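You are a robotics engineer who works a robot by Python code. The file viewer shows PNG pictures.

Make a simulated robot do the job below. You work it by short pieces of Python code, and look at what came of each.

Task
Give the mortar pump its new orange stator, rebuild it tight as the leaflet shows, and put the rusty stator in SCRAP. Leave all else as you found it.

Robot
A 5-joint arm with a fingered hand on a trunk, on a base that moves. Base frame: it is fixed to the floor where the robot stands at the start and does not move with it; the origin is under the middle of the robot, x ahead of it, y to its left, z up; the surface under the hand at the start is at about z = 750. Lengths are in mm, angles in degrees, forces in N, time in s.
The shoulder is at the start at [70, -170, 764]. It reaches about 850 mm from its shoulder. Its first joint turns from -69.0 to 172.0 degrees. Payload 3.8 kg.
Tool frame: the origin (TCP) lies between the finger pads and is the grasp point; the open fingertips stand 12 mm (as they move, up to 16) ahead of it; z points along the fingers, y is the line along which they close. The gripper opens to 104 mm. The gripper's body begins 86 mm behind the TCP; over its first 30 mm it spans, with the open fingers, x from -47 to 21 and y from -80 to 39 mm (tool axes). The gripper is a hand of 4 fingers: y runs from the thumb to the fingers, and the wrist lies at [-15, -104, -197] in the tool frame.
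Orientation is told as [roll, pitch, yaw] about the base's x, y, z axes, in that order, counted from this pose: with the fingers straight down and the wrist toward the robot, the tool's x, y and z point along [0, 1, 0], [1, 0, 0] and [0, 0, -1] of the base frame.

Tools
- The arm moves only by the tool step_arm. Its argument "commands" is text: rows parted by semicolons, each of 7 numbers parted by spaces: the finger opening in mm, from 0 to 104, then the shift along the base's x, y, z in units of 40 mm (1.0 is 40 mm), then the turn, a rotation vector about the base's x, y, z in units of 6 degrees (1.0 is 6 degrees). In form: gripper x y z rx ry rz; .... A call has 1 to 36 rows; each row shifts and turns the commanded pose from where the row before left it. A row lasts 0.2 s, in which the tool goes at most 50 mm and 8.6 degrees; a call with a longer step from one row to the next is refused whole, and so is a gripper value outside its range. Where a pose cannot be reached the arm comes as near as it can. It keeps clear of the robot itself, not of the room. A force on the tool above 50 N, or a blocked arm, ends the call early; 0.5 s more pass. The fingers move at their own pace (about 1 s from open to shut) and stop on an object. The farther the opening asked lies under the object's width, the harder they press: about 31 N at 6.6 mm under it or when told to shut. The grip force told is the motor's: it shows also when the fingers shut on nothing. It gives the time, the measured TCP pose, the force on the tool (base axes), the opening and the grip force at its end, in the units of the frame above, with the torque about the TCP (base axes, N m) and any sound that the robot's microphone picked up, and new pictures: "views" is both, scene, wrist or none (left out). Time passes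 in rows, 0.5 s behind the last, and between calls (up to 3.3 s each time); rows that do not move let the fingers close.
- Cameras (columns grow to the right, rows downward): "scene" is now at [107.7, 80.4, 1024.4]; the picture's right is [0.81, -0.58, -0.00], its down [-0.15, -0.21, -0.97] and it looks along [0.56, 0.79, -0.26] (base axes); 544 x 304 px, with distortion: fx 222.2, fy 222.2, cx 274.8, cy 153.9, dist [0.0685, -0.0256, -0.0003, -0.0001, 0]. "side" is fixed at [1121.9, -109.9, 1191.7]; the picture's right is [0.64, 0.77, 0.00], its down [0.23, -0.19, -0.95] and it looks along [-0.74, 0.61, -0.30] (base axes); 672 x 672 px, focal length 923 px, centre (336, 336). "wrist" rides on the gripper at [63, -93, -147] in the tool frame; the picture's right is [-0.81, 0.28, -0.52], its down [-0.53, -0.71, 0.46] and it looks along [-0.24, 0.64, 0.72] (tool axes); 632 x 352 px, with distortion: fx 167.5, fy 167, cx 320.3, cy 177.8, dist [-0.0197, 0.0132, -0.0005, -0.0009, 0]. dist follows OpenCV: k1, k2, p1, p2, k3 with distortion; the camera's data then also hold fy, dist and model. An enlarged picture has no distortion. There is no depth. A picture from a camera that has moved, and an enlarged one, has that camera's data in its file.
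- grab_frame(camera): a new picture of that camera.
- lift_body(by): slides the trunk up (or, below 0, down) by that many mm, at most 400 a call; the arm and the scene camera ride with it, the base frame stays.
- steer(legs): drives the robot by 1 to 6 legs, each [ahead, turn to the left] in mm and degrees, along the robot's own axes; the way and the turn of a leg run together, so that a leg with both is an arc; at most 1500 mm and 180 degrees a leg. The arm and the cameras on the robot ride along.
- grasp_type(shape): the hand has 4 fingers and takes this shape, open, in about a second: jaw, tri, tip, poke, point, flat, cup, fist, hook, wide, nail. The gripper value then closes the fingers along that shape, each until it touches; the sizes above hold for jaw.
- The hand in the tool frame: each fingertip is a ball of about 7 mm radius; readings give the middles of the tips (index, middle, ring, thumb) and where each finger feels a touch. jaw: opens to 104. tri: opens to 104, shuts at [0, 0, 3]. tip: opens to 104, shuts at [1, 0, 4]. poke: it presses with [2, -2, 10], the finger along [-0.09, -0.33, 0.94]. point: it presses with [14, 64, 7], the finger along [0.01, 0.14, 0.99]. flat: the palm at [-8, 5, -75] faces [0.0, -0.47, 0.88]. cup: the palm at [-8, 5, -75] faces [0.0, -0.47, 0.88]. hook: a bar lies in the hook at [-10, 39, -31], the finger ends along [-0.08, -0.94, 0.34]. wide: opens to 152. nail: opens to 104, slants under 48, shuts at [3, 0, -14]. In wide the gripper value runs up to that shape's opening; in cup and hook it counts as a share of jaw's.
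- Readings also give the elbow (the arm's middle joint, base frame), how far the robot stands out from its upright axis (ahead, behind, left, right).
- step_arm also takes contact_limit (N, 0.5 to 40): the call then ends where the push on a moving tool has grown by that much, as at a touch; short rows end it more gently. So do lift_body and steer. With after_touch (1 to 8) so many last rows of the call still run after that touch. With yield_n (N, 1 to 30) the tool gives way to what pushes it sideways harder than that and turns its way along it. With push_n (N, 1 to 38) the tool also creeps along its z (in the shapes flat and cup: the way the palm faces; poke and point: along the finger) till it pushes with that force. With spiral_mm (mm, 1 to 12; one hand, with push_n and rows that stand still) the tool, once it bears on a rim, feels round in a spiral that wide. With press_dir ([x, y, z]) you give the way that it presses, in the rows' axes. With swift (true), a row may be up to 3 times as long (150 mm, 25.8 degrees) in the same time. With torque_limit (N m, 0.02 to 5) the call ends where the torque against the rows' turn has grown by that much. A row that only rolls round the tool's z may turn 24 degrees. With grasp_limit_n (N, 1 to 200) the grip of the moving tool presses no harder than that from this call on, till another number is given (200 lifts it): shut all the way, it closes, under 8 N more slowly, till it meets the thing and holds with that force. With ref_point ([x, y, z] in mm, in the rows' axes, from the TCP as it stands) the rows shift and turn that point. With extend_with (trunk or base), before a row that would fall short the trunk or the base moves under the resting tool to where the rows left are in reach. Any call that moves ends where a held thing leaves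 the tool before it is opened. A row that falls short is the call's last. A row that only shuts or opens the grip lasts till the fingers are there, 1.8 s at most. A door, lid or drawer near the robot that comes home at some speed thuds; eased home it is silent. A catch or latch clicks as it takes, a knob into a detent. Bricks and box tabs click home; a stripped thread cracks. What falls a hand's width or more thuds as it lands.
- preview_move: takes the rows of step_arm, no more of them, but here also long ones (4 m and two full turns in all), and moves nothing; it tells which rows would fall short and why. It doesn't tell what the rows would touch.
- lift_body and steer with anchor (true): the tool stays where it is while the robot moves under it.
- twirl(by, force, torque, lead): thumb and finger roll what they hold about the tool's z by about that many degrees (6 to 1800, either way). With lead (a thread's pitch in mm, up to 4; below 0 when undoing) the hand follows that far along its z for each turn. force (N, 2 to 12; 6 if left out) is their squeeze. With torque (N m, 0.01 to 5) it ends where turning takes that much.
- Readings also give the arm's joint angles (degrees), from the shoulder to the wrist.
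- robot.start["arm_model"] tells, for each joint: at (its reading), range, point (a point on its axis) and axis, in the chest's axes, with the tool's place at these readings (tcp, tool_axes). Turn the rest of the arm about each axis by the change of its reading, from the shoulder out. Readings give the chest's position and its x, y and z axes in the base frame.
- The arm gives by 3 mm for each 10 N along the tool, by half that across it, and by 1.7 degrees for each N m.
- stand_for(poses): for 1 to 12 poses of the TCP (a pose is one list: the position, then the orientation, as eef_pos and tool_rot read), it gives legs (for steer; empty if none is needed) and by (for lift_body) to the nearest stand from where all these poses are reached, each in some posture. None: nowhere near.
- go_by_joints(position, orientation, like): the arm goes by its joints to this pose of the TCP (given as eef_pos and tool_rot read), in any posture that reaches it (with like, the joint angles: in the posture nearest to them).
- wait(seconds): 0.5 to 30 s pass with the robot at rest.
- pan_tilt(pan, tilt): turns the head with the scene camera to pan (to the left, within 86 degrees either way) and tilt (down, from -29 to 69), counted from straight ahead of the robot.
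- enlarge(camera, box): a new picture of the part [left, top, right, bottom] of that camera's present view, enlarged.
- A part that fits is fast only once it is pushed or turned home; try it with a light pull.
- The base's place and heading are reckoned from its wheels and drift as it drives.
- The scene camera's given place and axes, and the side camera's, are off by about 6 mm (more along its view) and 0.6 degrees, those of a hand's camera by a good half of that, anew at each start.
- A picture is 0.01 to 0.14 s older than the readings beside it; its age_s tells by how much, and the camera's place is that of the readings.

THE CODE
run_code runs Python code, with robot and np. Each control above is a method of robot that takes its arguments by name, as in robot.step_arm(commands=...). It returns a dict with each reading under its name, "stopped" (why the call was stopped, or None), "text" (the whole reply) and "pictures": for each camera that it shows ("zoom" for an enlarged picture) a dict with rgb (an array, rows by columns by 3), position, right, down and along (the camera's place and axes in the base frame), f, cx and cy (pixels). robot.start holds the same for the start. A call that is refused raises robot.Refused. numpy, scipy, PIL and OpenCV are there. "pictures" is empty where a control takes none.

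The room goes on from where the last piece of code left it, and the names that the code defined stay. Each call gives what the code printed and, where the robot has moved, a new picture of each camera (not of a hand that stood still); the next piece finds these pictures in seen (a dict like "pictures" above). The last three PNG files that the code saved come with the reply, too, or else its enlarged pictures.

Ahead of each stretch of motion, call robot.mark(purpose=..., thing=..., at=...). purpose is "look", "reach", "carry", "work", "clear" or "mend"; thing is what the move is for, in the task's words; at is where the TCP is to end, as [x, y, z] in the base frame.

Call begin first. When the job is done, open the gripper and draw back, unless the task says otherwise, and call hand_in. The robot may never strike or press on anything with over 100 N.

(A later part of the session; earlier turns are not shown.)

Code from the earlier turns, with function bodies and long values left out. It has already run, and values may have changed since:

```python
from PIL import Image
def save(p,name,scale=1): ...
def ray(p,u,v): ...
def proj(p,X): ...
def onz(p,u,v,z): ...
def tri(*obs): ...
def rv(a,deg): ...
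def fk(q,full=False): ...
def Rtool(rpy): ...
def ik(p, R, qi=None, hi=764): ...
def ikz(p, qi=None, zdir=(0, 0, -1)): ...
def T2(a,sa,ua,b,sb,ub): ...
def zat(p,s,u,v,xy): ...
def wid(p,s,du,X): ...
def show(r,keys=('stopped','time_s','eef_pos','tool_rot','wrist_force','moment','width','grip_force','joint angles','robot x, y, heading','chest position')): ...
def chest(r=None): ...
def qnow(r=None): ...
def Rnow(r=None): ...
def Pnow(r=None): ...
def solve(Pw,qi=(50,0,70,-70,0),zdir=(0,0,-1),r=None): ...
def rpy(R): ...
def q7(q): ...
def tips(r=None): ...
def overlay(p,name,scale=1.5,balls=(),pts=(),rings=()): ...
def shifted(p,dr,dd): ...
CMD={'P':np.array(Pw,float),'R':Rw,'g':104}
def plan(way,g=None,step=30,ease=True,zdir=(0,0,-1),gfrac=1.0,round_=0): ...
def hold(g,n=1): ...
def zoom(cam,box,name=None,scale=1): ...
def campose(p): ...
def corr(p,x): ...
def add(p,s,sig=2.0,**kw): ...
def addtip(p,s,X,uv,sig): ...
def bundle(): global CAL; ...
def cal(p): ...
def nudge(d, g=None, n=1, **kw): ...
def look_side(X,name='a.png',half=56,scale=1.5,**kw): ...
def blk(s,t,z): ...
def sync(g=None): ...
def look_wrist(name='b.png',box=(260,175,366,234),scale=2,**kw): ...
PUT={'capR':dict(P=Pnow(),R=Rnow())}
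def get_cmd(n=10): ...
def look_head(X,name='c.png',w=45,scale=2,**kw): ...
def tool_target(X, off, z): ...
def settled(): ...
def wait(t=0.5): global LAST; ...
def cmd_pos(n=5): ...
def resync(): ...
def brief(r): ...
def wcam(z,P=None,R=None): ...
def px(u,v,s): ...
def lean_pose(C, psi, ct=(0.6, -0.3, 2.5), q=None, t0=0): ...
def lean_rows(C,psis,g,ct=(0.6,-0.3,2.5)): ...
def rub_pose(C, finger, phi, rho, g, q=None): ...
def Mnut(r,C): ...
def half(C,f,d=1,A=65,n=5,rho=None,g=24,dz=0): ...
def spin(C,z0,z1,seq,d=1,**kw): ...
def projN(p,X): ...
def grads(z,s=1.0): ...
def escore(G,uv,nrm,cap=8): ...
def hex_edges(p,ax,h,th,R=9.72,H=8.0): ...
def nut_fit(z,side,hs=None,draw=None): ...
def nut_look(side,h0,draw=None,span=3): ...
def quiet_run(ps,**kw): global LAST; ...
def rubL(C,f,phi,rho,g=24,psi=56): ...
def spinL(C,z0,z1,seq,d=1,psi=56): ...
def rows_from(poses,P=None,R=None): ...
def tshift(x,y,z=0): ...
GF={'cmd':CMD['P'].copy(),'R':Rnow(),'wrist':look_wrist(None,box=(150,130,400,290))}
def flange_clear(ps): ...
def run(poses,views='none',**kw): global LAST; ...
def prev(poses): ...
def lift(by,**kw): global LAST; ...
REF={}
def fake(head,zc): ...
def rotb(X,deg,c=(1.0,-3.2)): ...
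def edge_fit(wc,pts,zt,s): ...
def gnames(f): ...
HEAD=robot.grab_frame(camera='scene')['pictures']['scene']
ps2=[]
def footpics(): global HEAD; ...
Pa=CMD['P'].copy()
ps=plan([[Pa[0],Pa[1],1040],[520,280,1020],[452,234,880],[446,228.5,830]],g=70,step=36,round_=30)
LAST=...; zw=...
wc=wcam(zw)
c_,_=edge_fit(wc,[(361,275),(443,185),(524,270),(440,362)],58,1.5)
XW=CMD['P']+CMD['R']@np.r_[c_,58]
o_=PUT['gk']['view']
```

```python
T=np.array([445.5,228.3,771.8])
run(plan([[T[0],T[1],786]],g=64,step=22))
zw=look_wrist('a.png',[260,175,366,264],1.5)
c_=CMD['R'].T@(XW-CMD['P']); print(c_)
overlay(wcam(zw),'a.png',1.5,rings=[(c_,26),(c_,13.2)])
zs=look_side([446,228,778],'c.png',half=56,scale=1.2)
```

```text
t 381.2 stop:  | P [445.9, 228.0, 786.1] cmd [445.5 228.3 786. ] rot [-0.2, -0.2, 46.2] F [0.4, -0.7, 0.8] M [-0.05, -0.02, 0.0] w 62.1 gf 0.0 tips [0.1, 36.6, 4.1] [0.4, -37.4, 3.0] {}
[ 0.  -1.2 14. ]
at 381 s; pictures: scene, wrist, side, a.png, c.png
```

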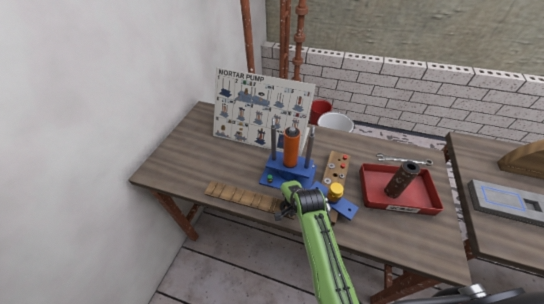

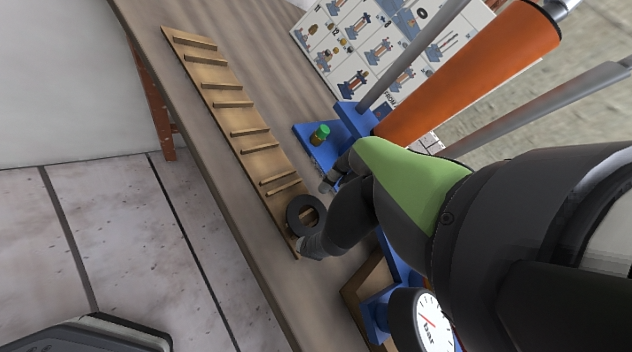

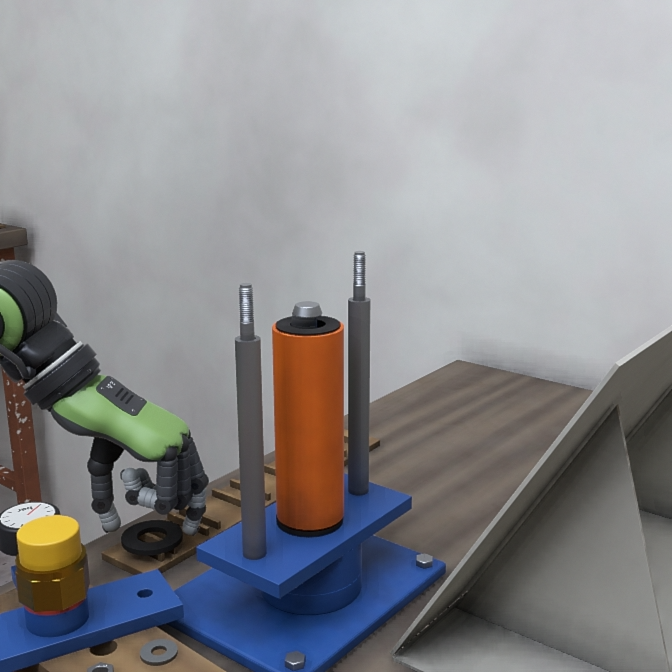

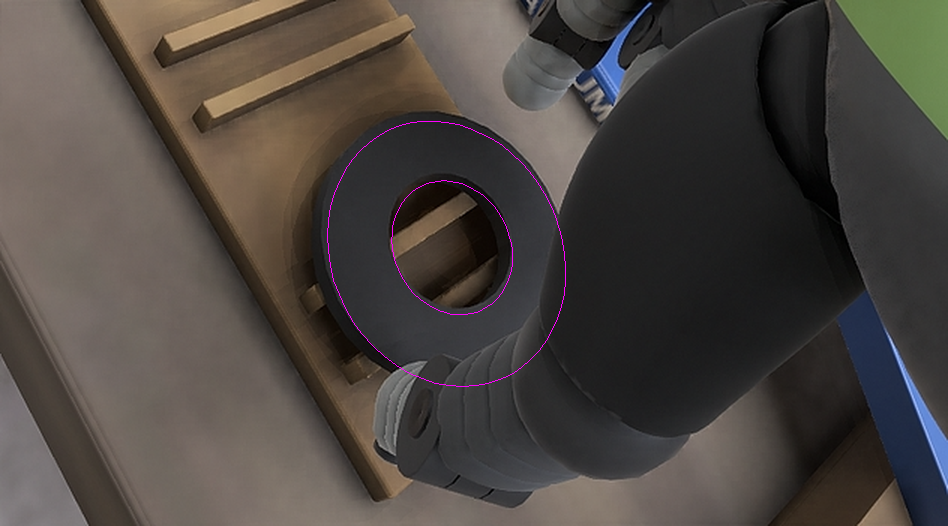

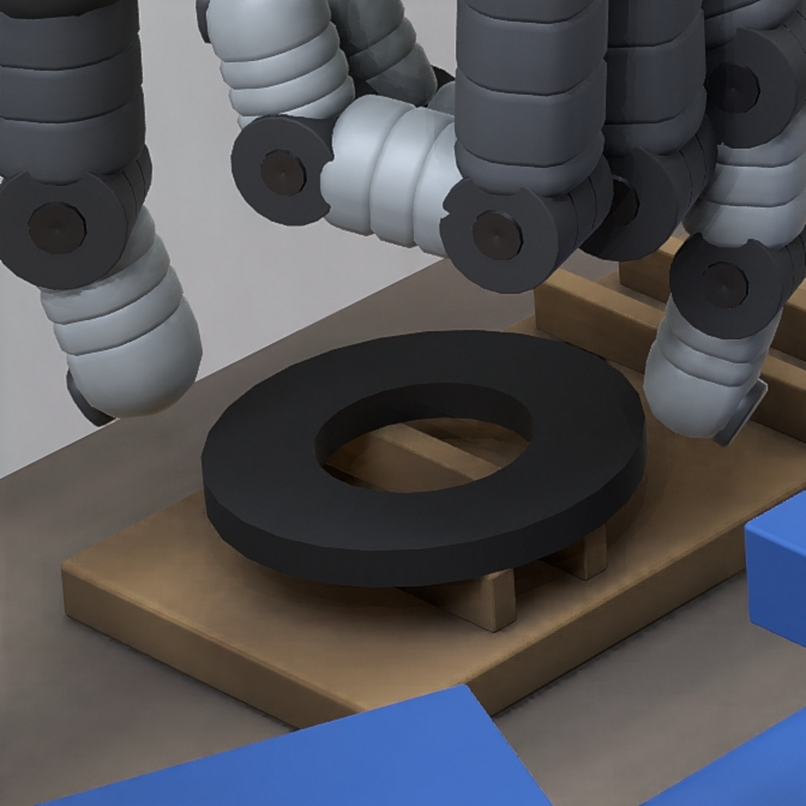

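```python
r=run(nudge([0,0,-14.8],n=3),contact_limit=3)
run(hold(0,1),grasp_limit_n=5)
if LAST['width']>50: run(hold(0,2))
zw=look_wrist('a.png',[260,175,366,264],1.5)
zs=look_side([446,228,778],'c.png',half=56,scale=1.2)
```

```text
t 382.3 stop:  | P [445.9, 227.7, 770.3] cmd [445.5 228.3 771.2] rot [-0.1, -0.4, 45.9] F [0.3, -0.3, -0.1] M [0.0, -0.01, 0.0] w 62.9 gf 0.1 tips [-0.2, 38.7, 3.4] [0.8, -38.4, 2.9] {}
t 383.6 stop:  | P [446.0, 227.6, 770.2] cmd [445.5 228.3 771.2] rot [-0.1, -0.4, 45.9] F [-0.6, 0.1, -0.3] M [0.02, -0.01, 0.0] w 48.8 gf 5.2 tips [-0.6, 29.5, 4.0] [0.1, -34.4, 2.8] {'mean force': [0.03, 0.17, -0.11], 'touch': [[0.8, 24.7, 4.1], None, None, [-1.3, -28.4, 3.1]]}
at 384 s; pictures: scene, wrist, side, a.png, c.png
```

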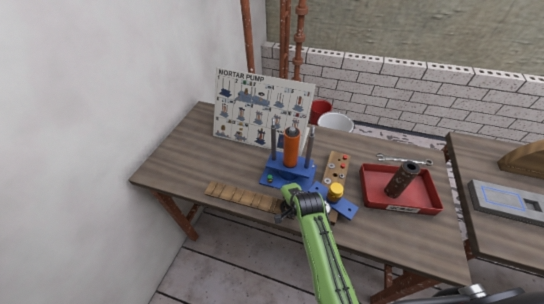

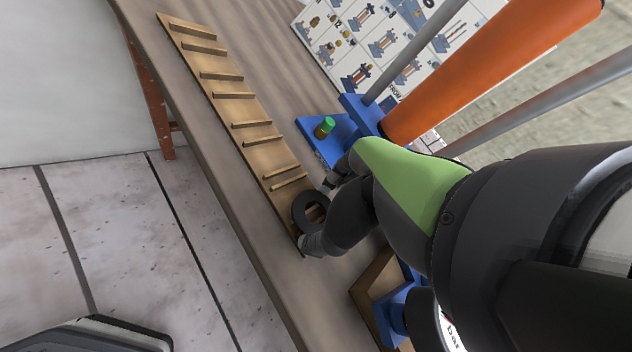

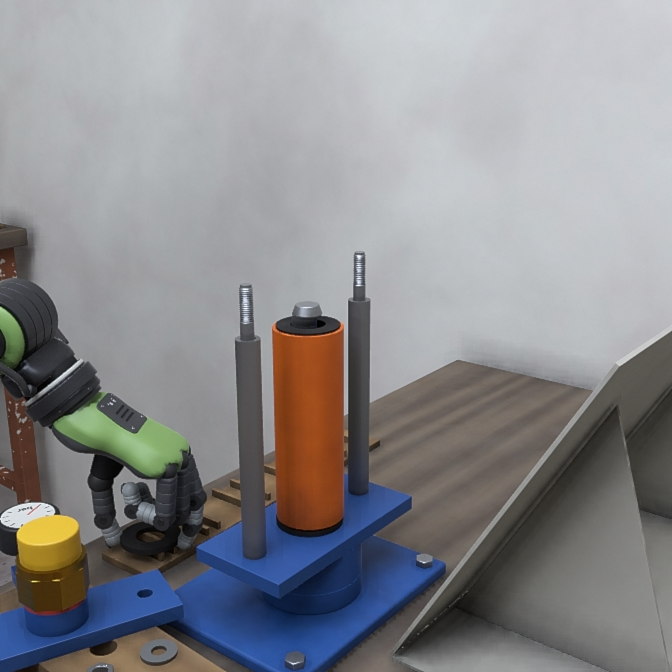

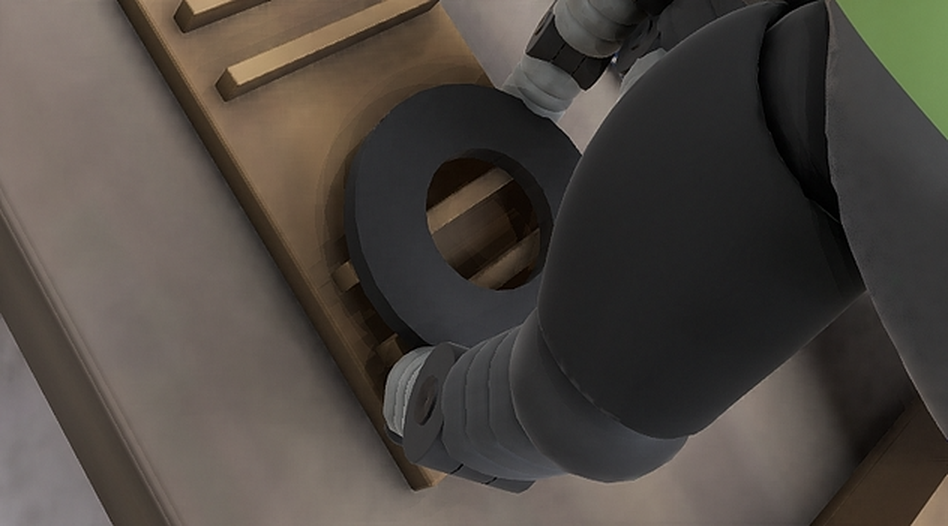

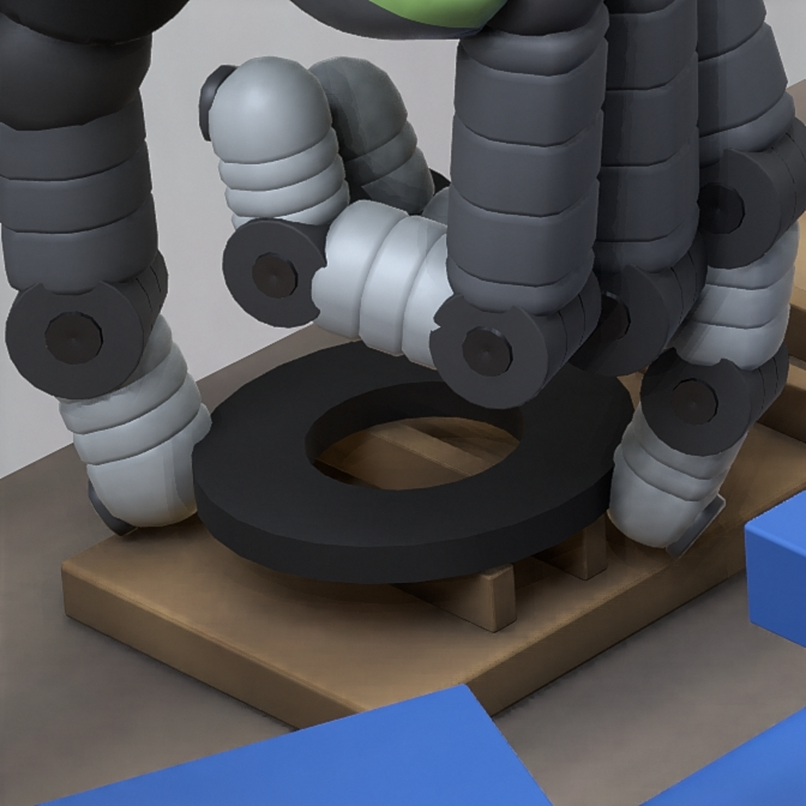

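```python
T=tool_target([586.5,298.6],(0,-2),1016); print(T)
ps=plan([[446,228.5,830],[455,236,885],[520,280,1025],[T[0],T[1],1034],T],step=36,round_=25)
for p in ps: print(p[0],end=' ')
print()
if prev(ps):
    robot.mark(purpose='carry',thing='upper gasket',at=[float(T[0]),float(T[1]),993])
    run(ps)
    HEAD=robot.grab_frame(camera='scene')['pictures']['scene']; HEAD['cam']='scene'
    zw=look_wrist('a.png',[260,175,366,264],1.5)
    zs=look_side([586,298,1000],'b.png',half=56,scale=1.2)
    zh=look_head([586,298,1000],'c.png',w=45,scale=2)
```

```text
[ 588.1  299.8 1016. ]
[445.6 228.3 781.2] [445.7 228.4 794.2] [446.  228.5 812.8] [447.8 230.  838.1] [452.8 234.1 869.8] [464.3 242.3 904.9] [480.9 253.5 940.7] [497.5 264.8 976.5] [ 513.3  275.2 1009.3] [ 537.7  285.1 1026.9] [ 561.9  292.2 1030.5] [ 579.6  297.4 1032.9] [ 588.   299.8 1026. ] [ 588.1  299.8 1016. ] 
every row is in reach
t 386.9 stop:  | P [587.8, 299.3, 1016.4] cmd [ 588.1  299.8 1016. ] rot [0.0, -0.2, 38.3] F [-0.5, -0.1, 0.9] M [0.0, 0.01, -0.02] w 48.3 gf 4.8 tips [-0.6, 29.5, 4.0] [0.1, -34.4, 2.8] {'touch': [[0.3, 25.3, 4.1], None, None, [-1.0, -27.8, 2.8]]}
at 387 s; pictures: scene, wrist, side, a.png, b.png, c.png
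```

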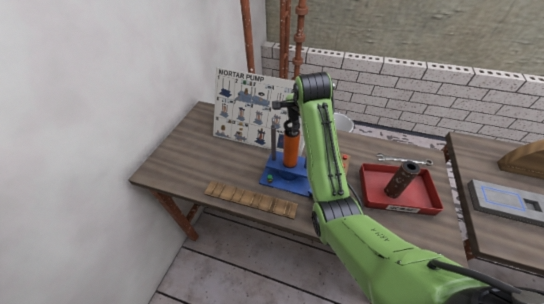

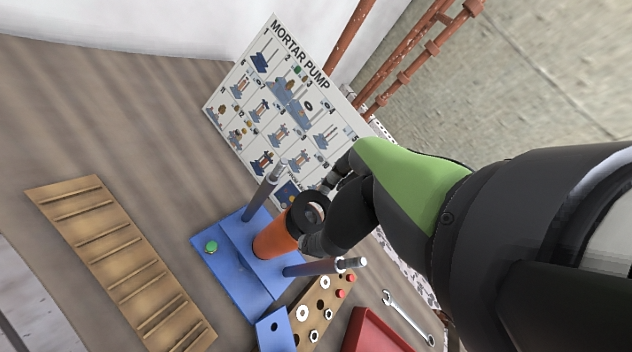

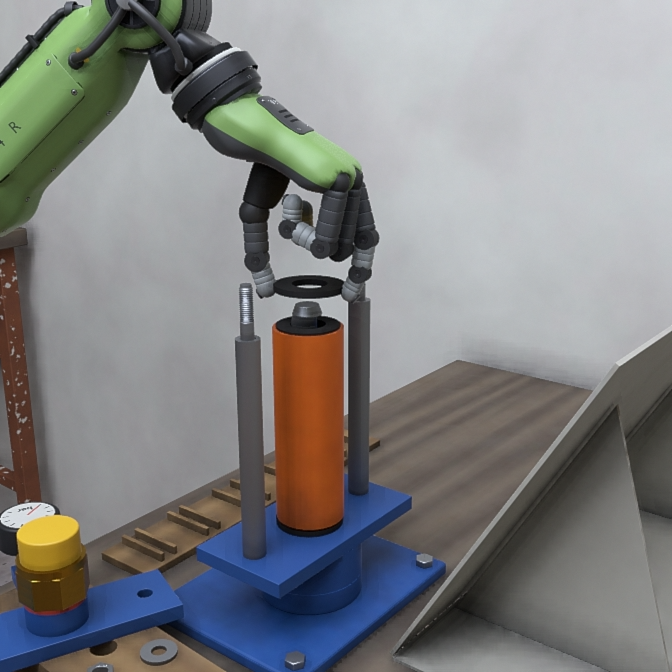

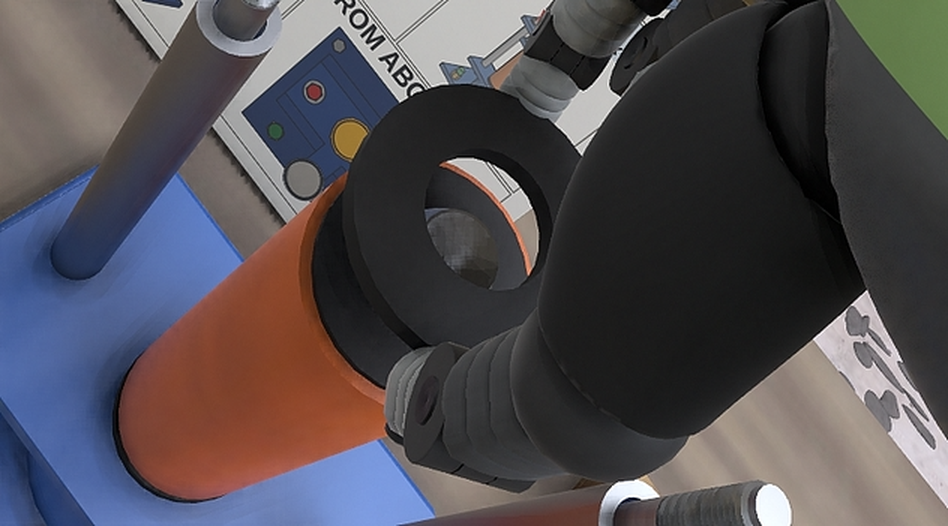

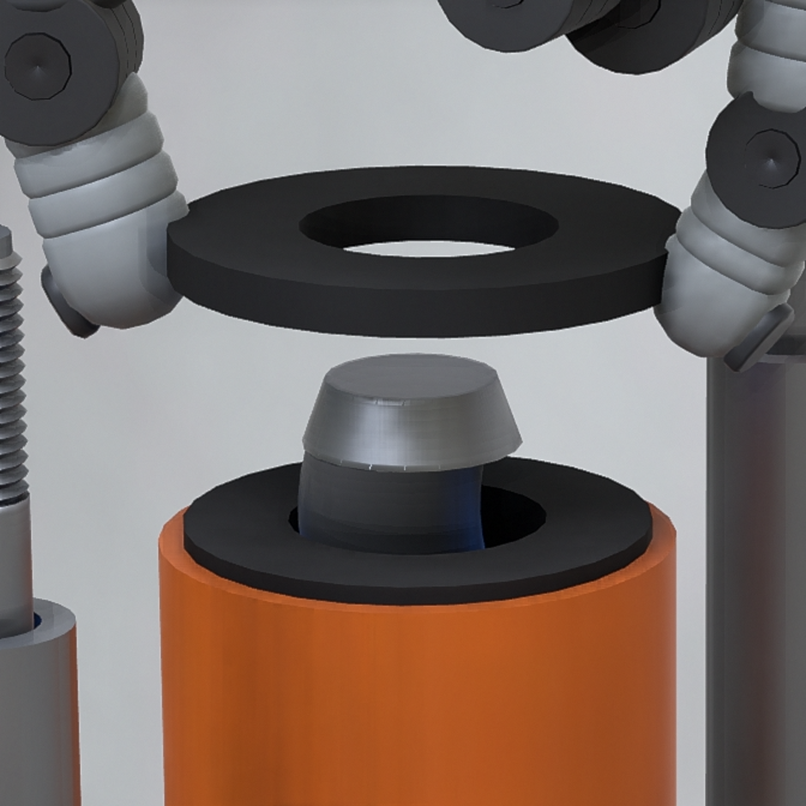

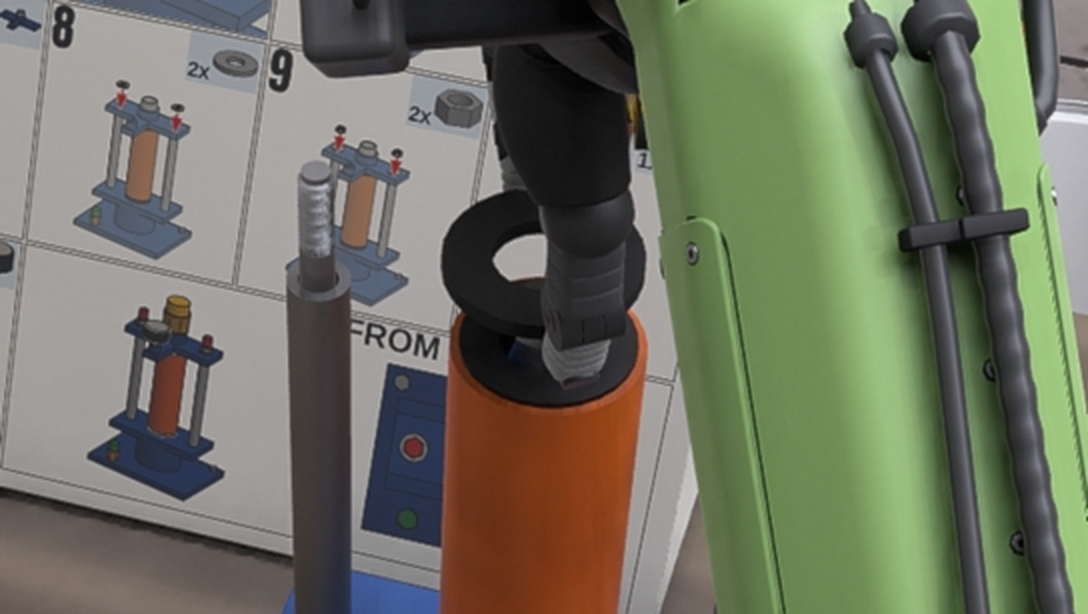

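```python
cs,ch=cal(zs),cal(zh)
Gk,e1=tri((cs,*px(429,226,1.2)),(ch,*px(543,258,2))); St,e2=tri((cs,*px(417,519,1.2)),(ch,*px(549,346,2)))
print(Gk,e1,St,e2)
dd=St-Gk; dd[:2]+= -0.25*np.array([0.64,0.77]); print(dd)
```

```text
[ 585.8  301.5 1017.9] [0.3, 0.3] [586.6 298.5 987. ] [0.7, 0.7]
[  0.7  -3.2 -30.9]
at 387 s; pictures: none, as the robot has not moved
```

```python
run(nudge([dd[0],dd[1],-7],n=2))
HEAD=robot.grab_frame(camera='scene')['pictures']['scene']; HEAD['cam']='scene'
zs=look_side([586,298,1000],'b.png',half=56,scale=1.2)
zh=look_head([586,298,1000],'c.png',w=45,scale=2)
```

```text
t 387.8 stop:  | P [588.1, 295.6, 1009.1] cmd [ 588.8  296.6 1009. ] rot [-0.1, -0.2, 37.8] F [-0.1, -0.5, 0.3] M [0.0, -0.01, -0.02] w 48.0 gf 5.0 tips [-0.6, 29.5, 4.0] [0.0, -32.7, 2.5] {'touch': [[0.8, 24.6, 3.5], None, None, [-0.3, -27.4, 3.2]]}
at 388 s; pictures: scene, wrist, side, b.png, c.png
```

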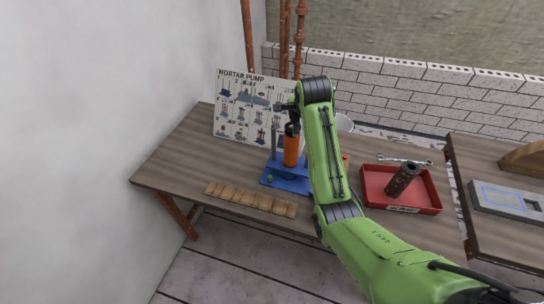

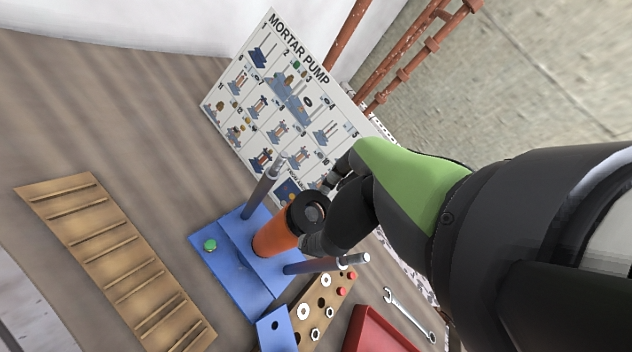

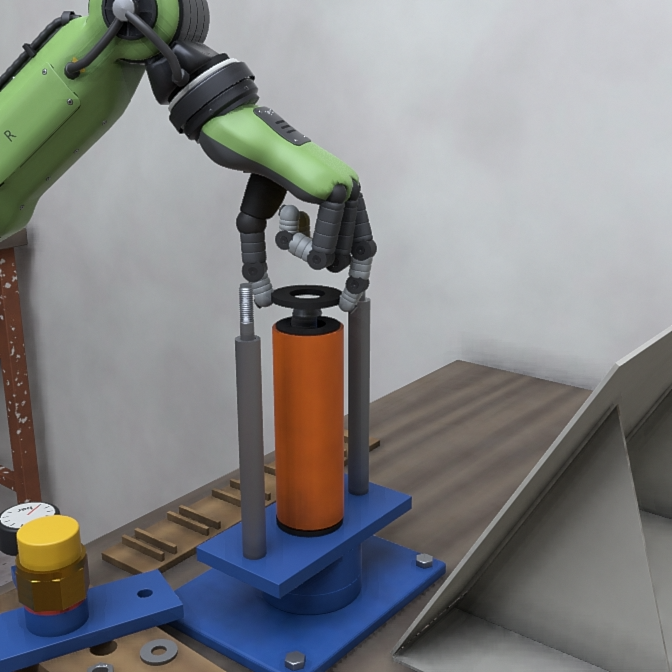

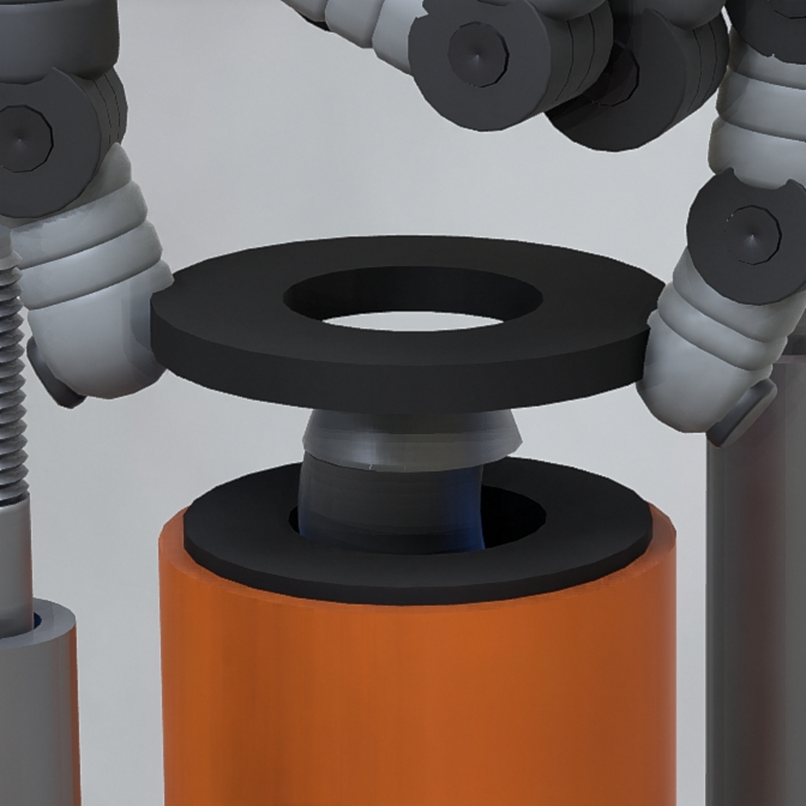

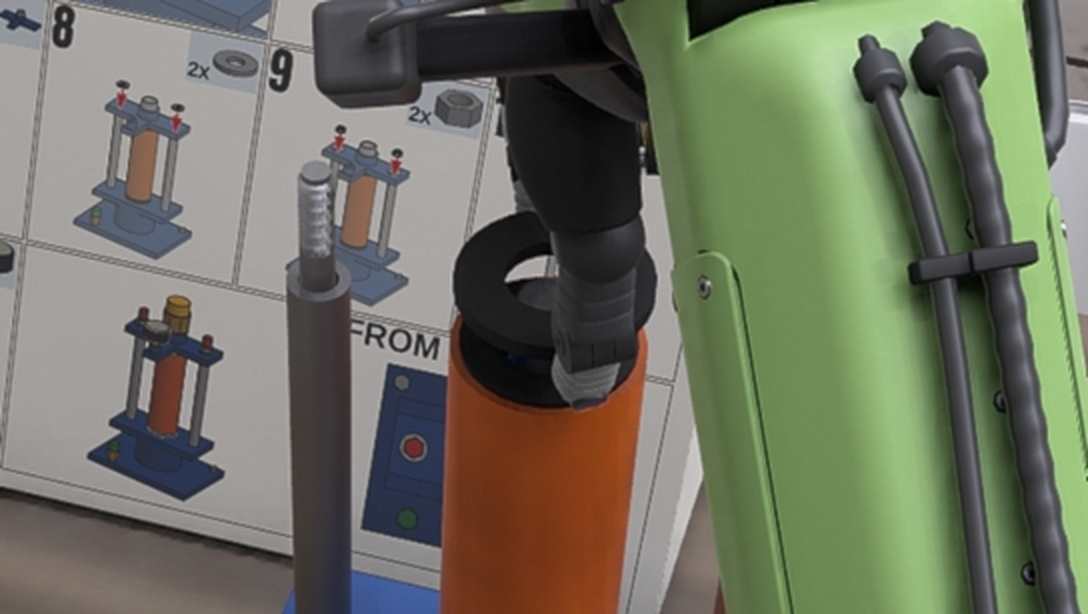

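```python
r=run(nudge([0,0.2,-21],n=7),contact_limit=2)
zs=look_side([586,298,1000],'b.png',half=56,scale=1.2)
HEAD=robot.grab_frame(camera='scene')['pictures']['scene']; HEAD['cam']='scene'
zh=look_head([586,298,1000],'c.png',w=45,scale=2)
```

```text
t 390.0 stop: stopped in row 7: the force on the tool changed by as much as was asked; the commanded pos | P [588.8, 297.9, 990.1] cmd [589.  296.3 989.7] rot [-0.1, -0.1, 37.9] F [1.3, 0.4, 0.0] M [0.01, -0.03, -0.01] w 47.4 gf 5.3 tips [-0.6, 29.5, 4.0] [0.0, -32.7, 2.5] {'touch': [[0.0, 25.9, 3.1], None, None, [-0.8, -27.0, 3.0]]}
at 390 s; pictures: scene, wrist, side, b.png, c.png
```

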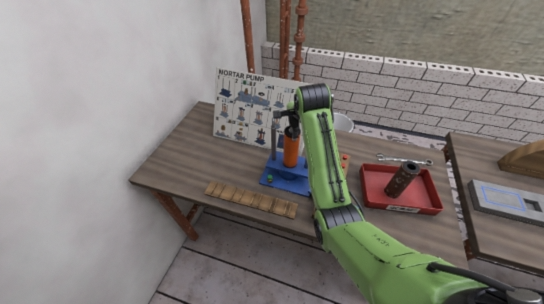

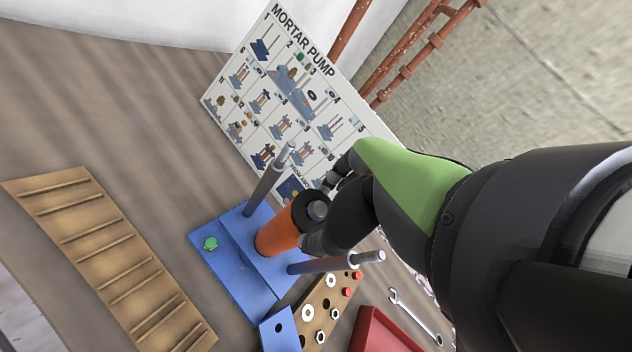

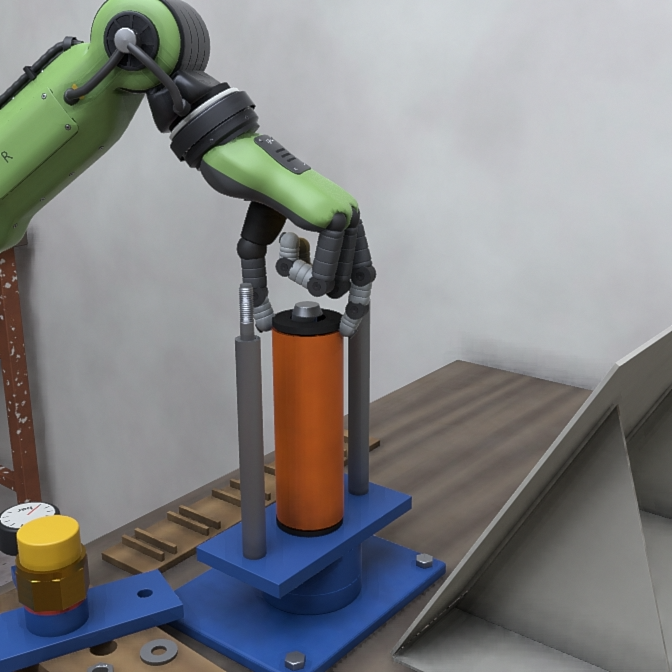

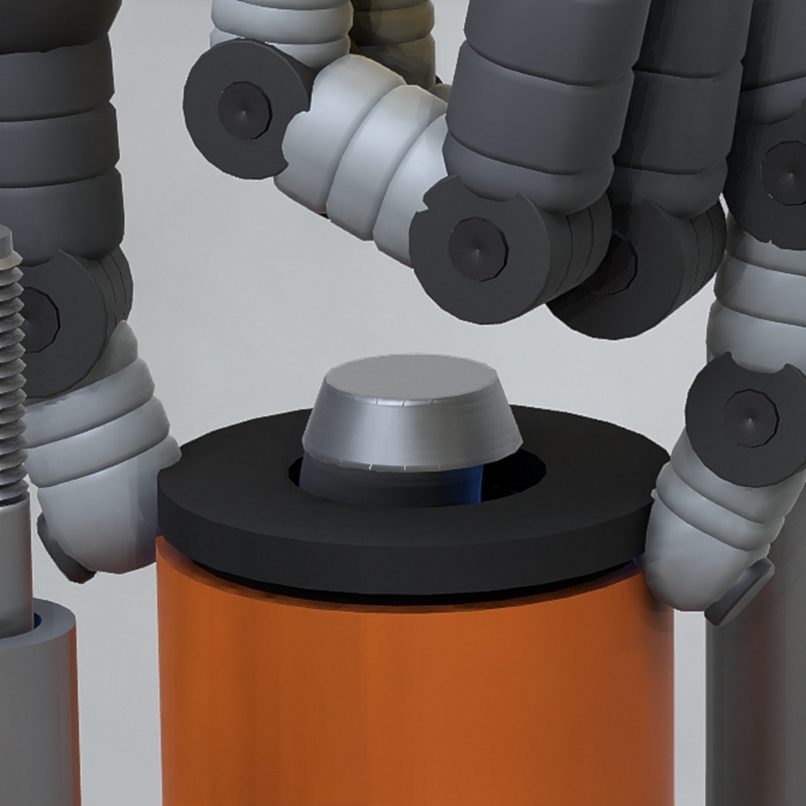

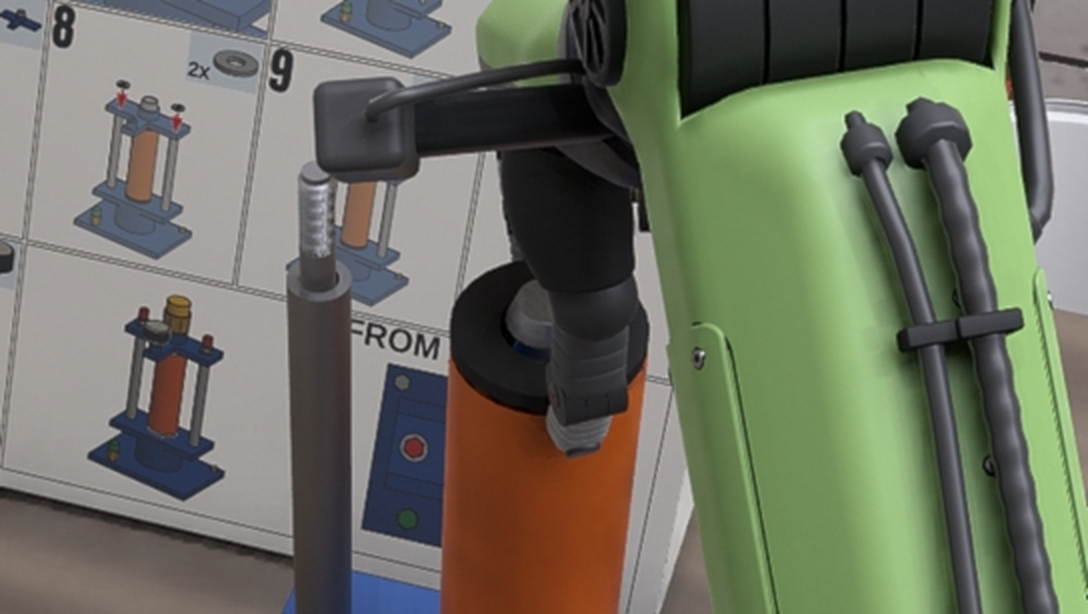

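```python
robot.mark(purpose='clear',thing='upper gasket',at=[589,296,1055])
run(hold(63,1))
Pa=CMD['P'].copy(); F=PUT['fl']['cmd']; print(F,rpy(PUT['fl']['R']))
ps=plan([[Pa[0],Pa[1],1062],[585,190,1052],[548,104,960],[F[0],F[1],900]],g=63,step=36,round_=30)
for p in ps: print(p[0],end=' ')
print()
if prev(ps):
    robot.mark(purpose='reach',thing='flange',at=[float(v) for v in F])
    run(ps)
    r=robot.grasp_type(shape='jaw'); LAST=r; CMD['g']=104; brief(r)
    zs=look_side([586,298,1000],'b.png',half=56,scale=1.2)
    zw=look_wrist('a.png',[215,150,395,310],1.5)
    save(PUT['fl']['view'],'c.png',1.5)
```

```text
t 391.4 stop:  | P [588.8, 297.7, 989.7] cmd [589.  296.3 989.7] rot [-0.1, -0.2, 37.8] F [-0.4, -0.8, -0.5] M [0.02, -0.01, -0.01] w 62.5 gf 0.0 tips [0.0, 39.2, 4.3] [0.3, -40.1, 3.8] {'mean force': [0.24, 0.12, 0.2]}
[544.9 102.9 828.8] [ 0.1  0.1 16.2]
[589.  296.3 999.6] [ 589.   296.3 1012.4] [ 589.   296.3 1030.8] [ 588.7  288.6 1053.9] [ 587.5  257.9 1058.4] [ 586.1  220.7 1054.9] [ 581.   183.2 1042. ] [ 570.1  155.3 1014.9] [559.5 130.8 988.7] [551.2 111.9 964.4] [547.3 104.4 940.9] [546.1 103.3 922.7] [545.4 103.1 909.8] [544.9 102.9 900. ] 
every row is in reach
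t 394.7 stop:  | P [543.8, 101.8, 901.1] cmd [544.9 102.9 900. ] rot [0.2, 0.0, 11.0] F [0.2, -0.7, -0.3] M [0.01, 0.02, 0.01] w 62.7 gf 0.2 tips [0.0, 39.2, 4.3] [0.3, -40.1, 3.8] {}
t 395.6 stop:  | P [543.9, 101.7, 900.8] cmd [544.9 102.9 900. ] rot [0.2, 0.0, 11.0] F [-0.4, -0.4, -0.6] M [0.04, -0.03, -0.01] w 95.5 gf 0.0 tips [6.5, 58.6, 3.5] [-0.3, -58.7, 2.2] {}
at 396 s; pictures: scene, wrist, side, b.png, a.png, c.png
```

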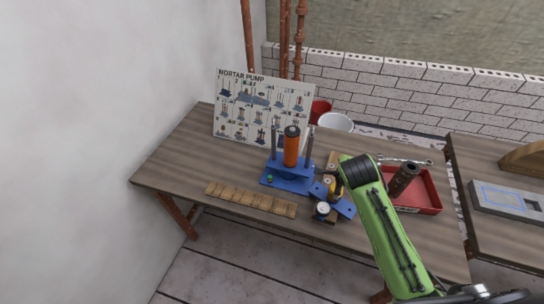

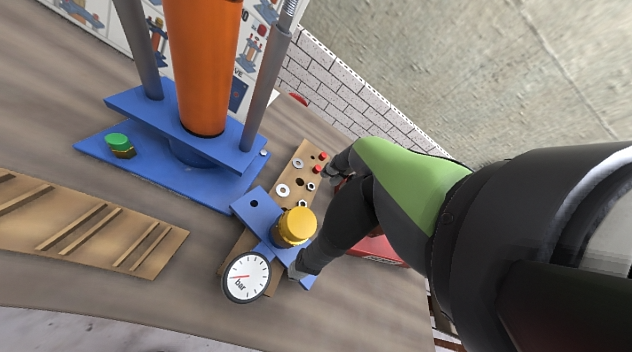

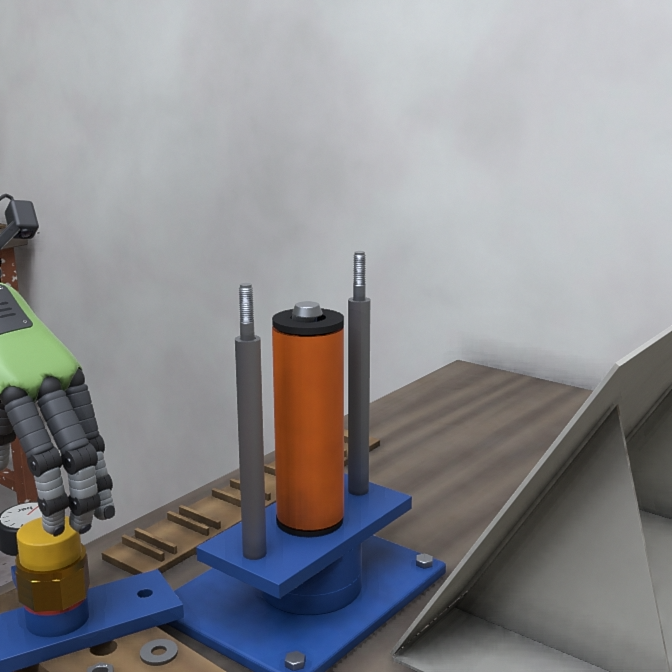

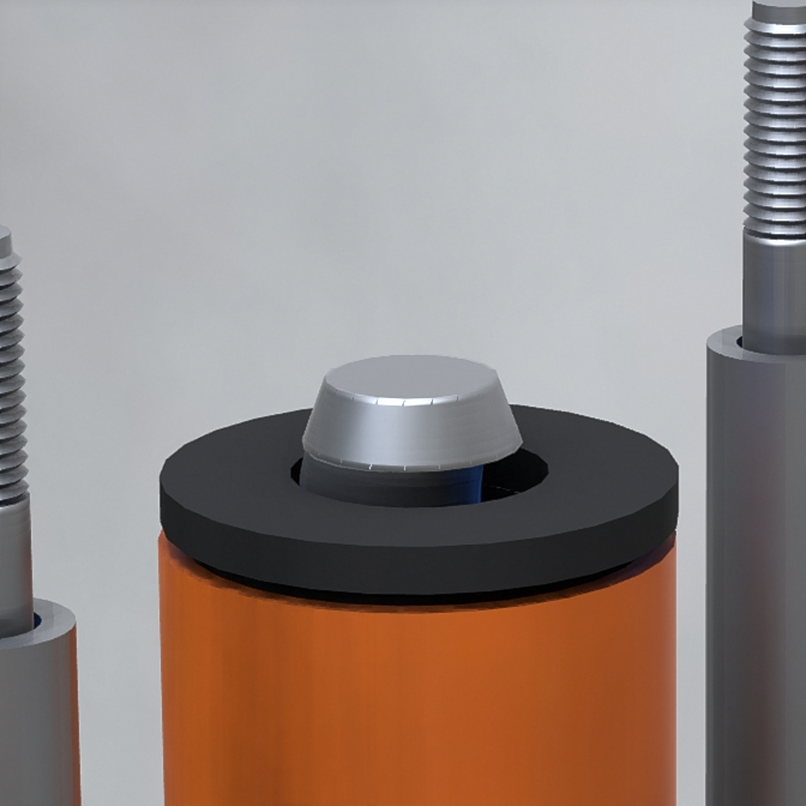

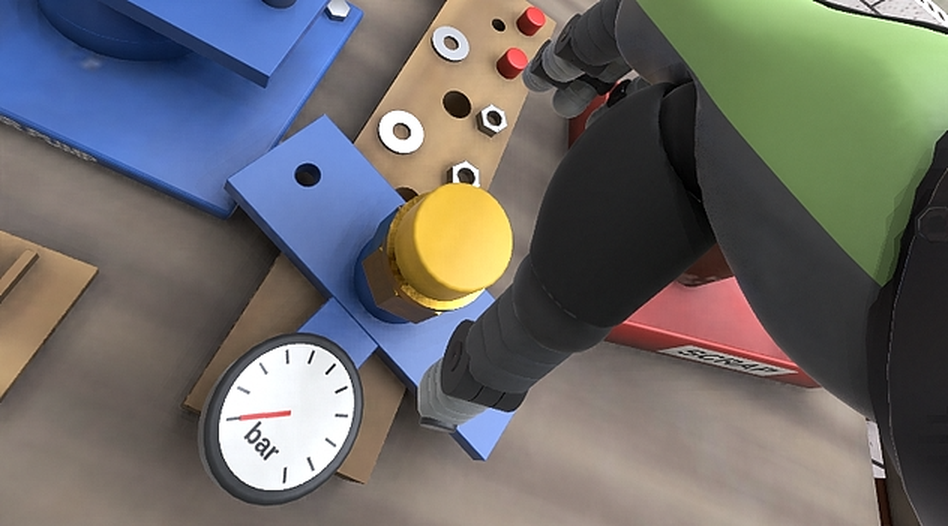

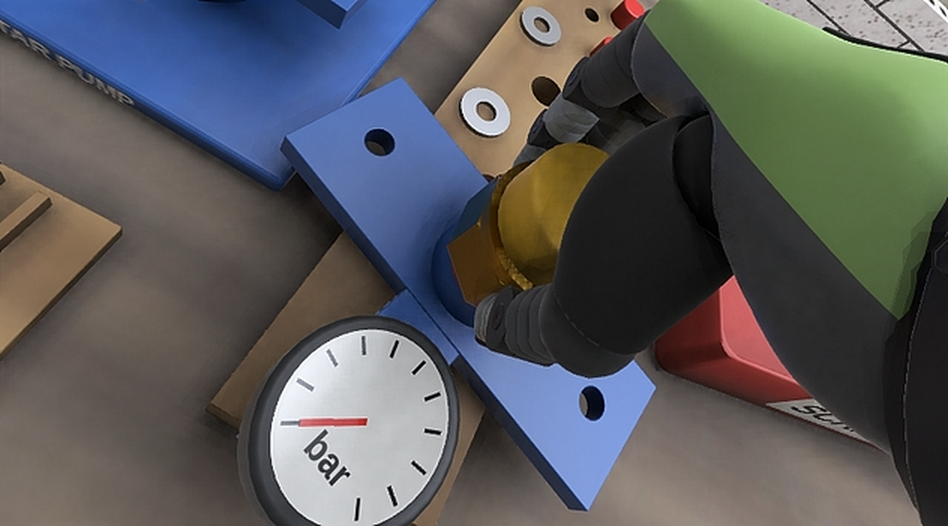

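```python
HEAD=robot.grab_frame(camera='scene')['pictures']['scene']; HEAD['cam']='scene'
zh=look_head([545,103,800],'c.png',w=45,scale=2)
wc=wcam(zw,CMD['P'],CMD['R'])
hL=onz(wc,*px(308,174,1.5),792.5); print('hole L wrist',hL)
for zt in (862,866,870): print(zt,edge_fit(wc,[(460,183),(513,240),(462,293),(408,237)],zt,1.5))
A=onz(wc,*px(227,179,1.5),792.5); B=onz(wc,*px(484,460,1.5),792.5); Cc=onz(wc,*px(325,114,1.5),792.5); print(A,B,Cc,np.degrees(np.arctan2(*(A-B)[[1,0]])))
rc=cal(REF['block']); a_=onz(rc,*px(336,246,1.5),792.5); b_=onz(rc,*px(496,359,1.5),792.5); print('ref',a_,b_,(a_+b_)/2,np.linalg.norm(a_-b_),np.degrees(np.arctan2(*(a_-b_)[[1,0]])))
print(GF.keys())
for zz in (826,829,832): print(zz,rpy(solve([544.9,102.9,zz],qnow())[1]))
print(rpy(solve([584.7,300.5,1040.5],qnow())[1]),rpy(solve([584.7,300.5,1080.5],qnow())[1]))
```

```text
hole L wrist [555.4 165.6 792.5]
862 (array([545. , 101.7]), np.float64(21.662842673108177))
866 (array([542.9, 102.6]), np.float64(21.204050103060027))
870 (array([540.8, 103.6]), np.float64(20.745257533008186))
[530.9 189.3 792.5] [504.   23.3 792.5] [585.2 180.5 792.5] 80.78174885538377
ref [554.  168.4 792.5] [533.4  40.3 792.5] [543.7 104.4 792.5] 129.7544440445432 80.88098037699658
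dict_keys(['cmd', 'R', 'wrist', 'up'])
826 [-0.   0.  16.3]
829 [-0.   0.  16.1]
832 [-0.   0.  15.9]
[ 0.   0.  38.7] [ 0.   0.  38.6]
at 396 s; pictures: c.png
```

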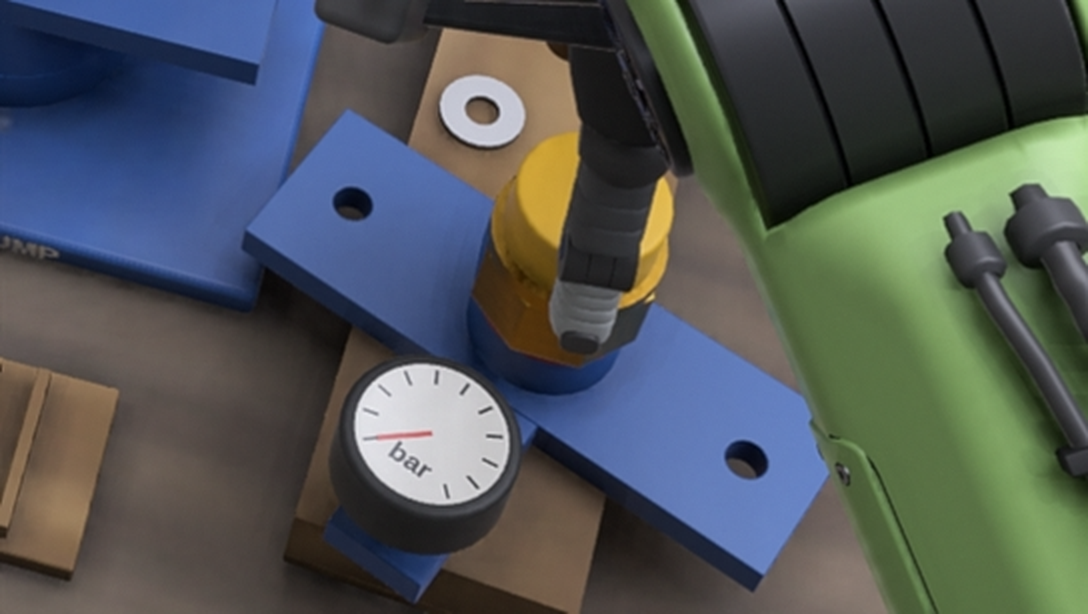

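```python
ch=cal(zh); a_=onz(ch,*px(352,203,2),792.5); b_=onz(ch,*px(746,459,2),792.5); print(a_,b_,(a_+b_)/2,np.linalg.norm(a_-b_),np.degrees(np.arctan2(*(a_-b_)[[1,0]])))
dirv=np.array([np.cos(np.radians(80.8)),np.sin(np.radians(80.8)),0]); print('wrist centre',hL-65*dirv)
Fc=((a_+b_)/2+(hL-65*dirv))/2; print(Fc)
T=tool_target(Fc,(-2.4,-0.4),829); print(T)
run(plan([[T[0],T[1],878]],g=64,step=14))
zw=look_wrist('a.png',[215,150,395,310],1.5)
wc=wcam(zw,CMD['P'],CMD['R']); print(onz(wc,*px(308,174,1.5),792.5))
overlay(wc,'a.png',1.5,rings=[(Fc+65*dirv,6),(Fc-65*dirv,6),([Fc[0],Fc[1],865],21)])
```

```text
[553.8 167.9 792.5] [533.4  39.5 792.5] [543.6 103.7 792.5] 129.94865050063436 80.98247489135797
wrist centre [545.  101.4 792.5]
[544.3 102.6 792.5]
[544. 105. 829.]
t 396.8 stop:  | P [542.6, 105.6, 877.0] cmd [544. 105. 878.] rot [0.1, 0.1, 13.1] F [-0.1, 0.7, -0.6] M [-0.01, 0.01, 0.04] w 67.4 gf 2.4 tips [6.4, 40.9, 4.0] [0.2, -39.1, 3.0] {}
[543.  165.9 792.5]
at 397 s; pictures: scene, wrist, side, a.png
```

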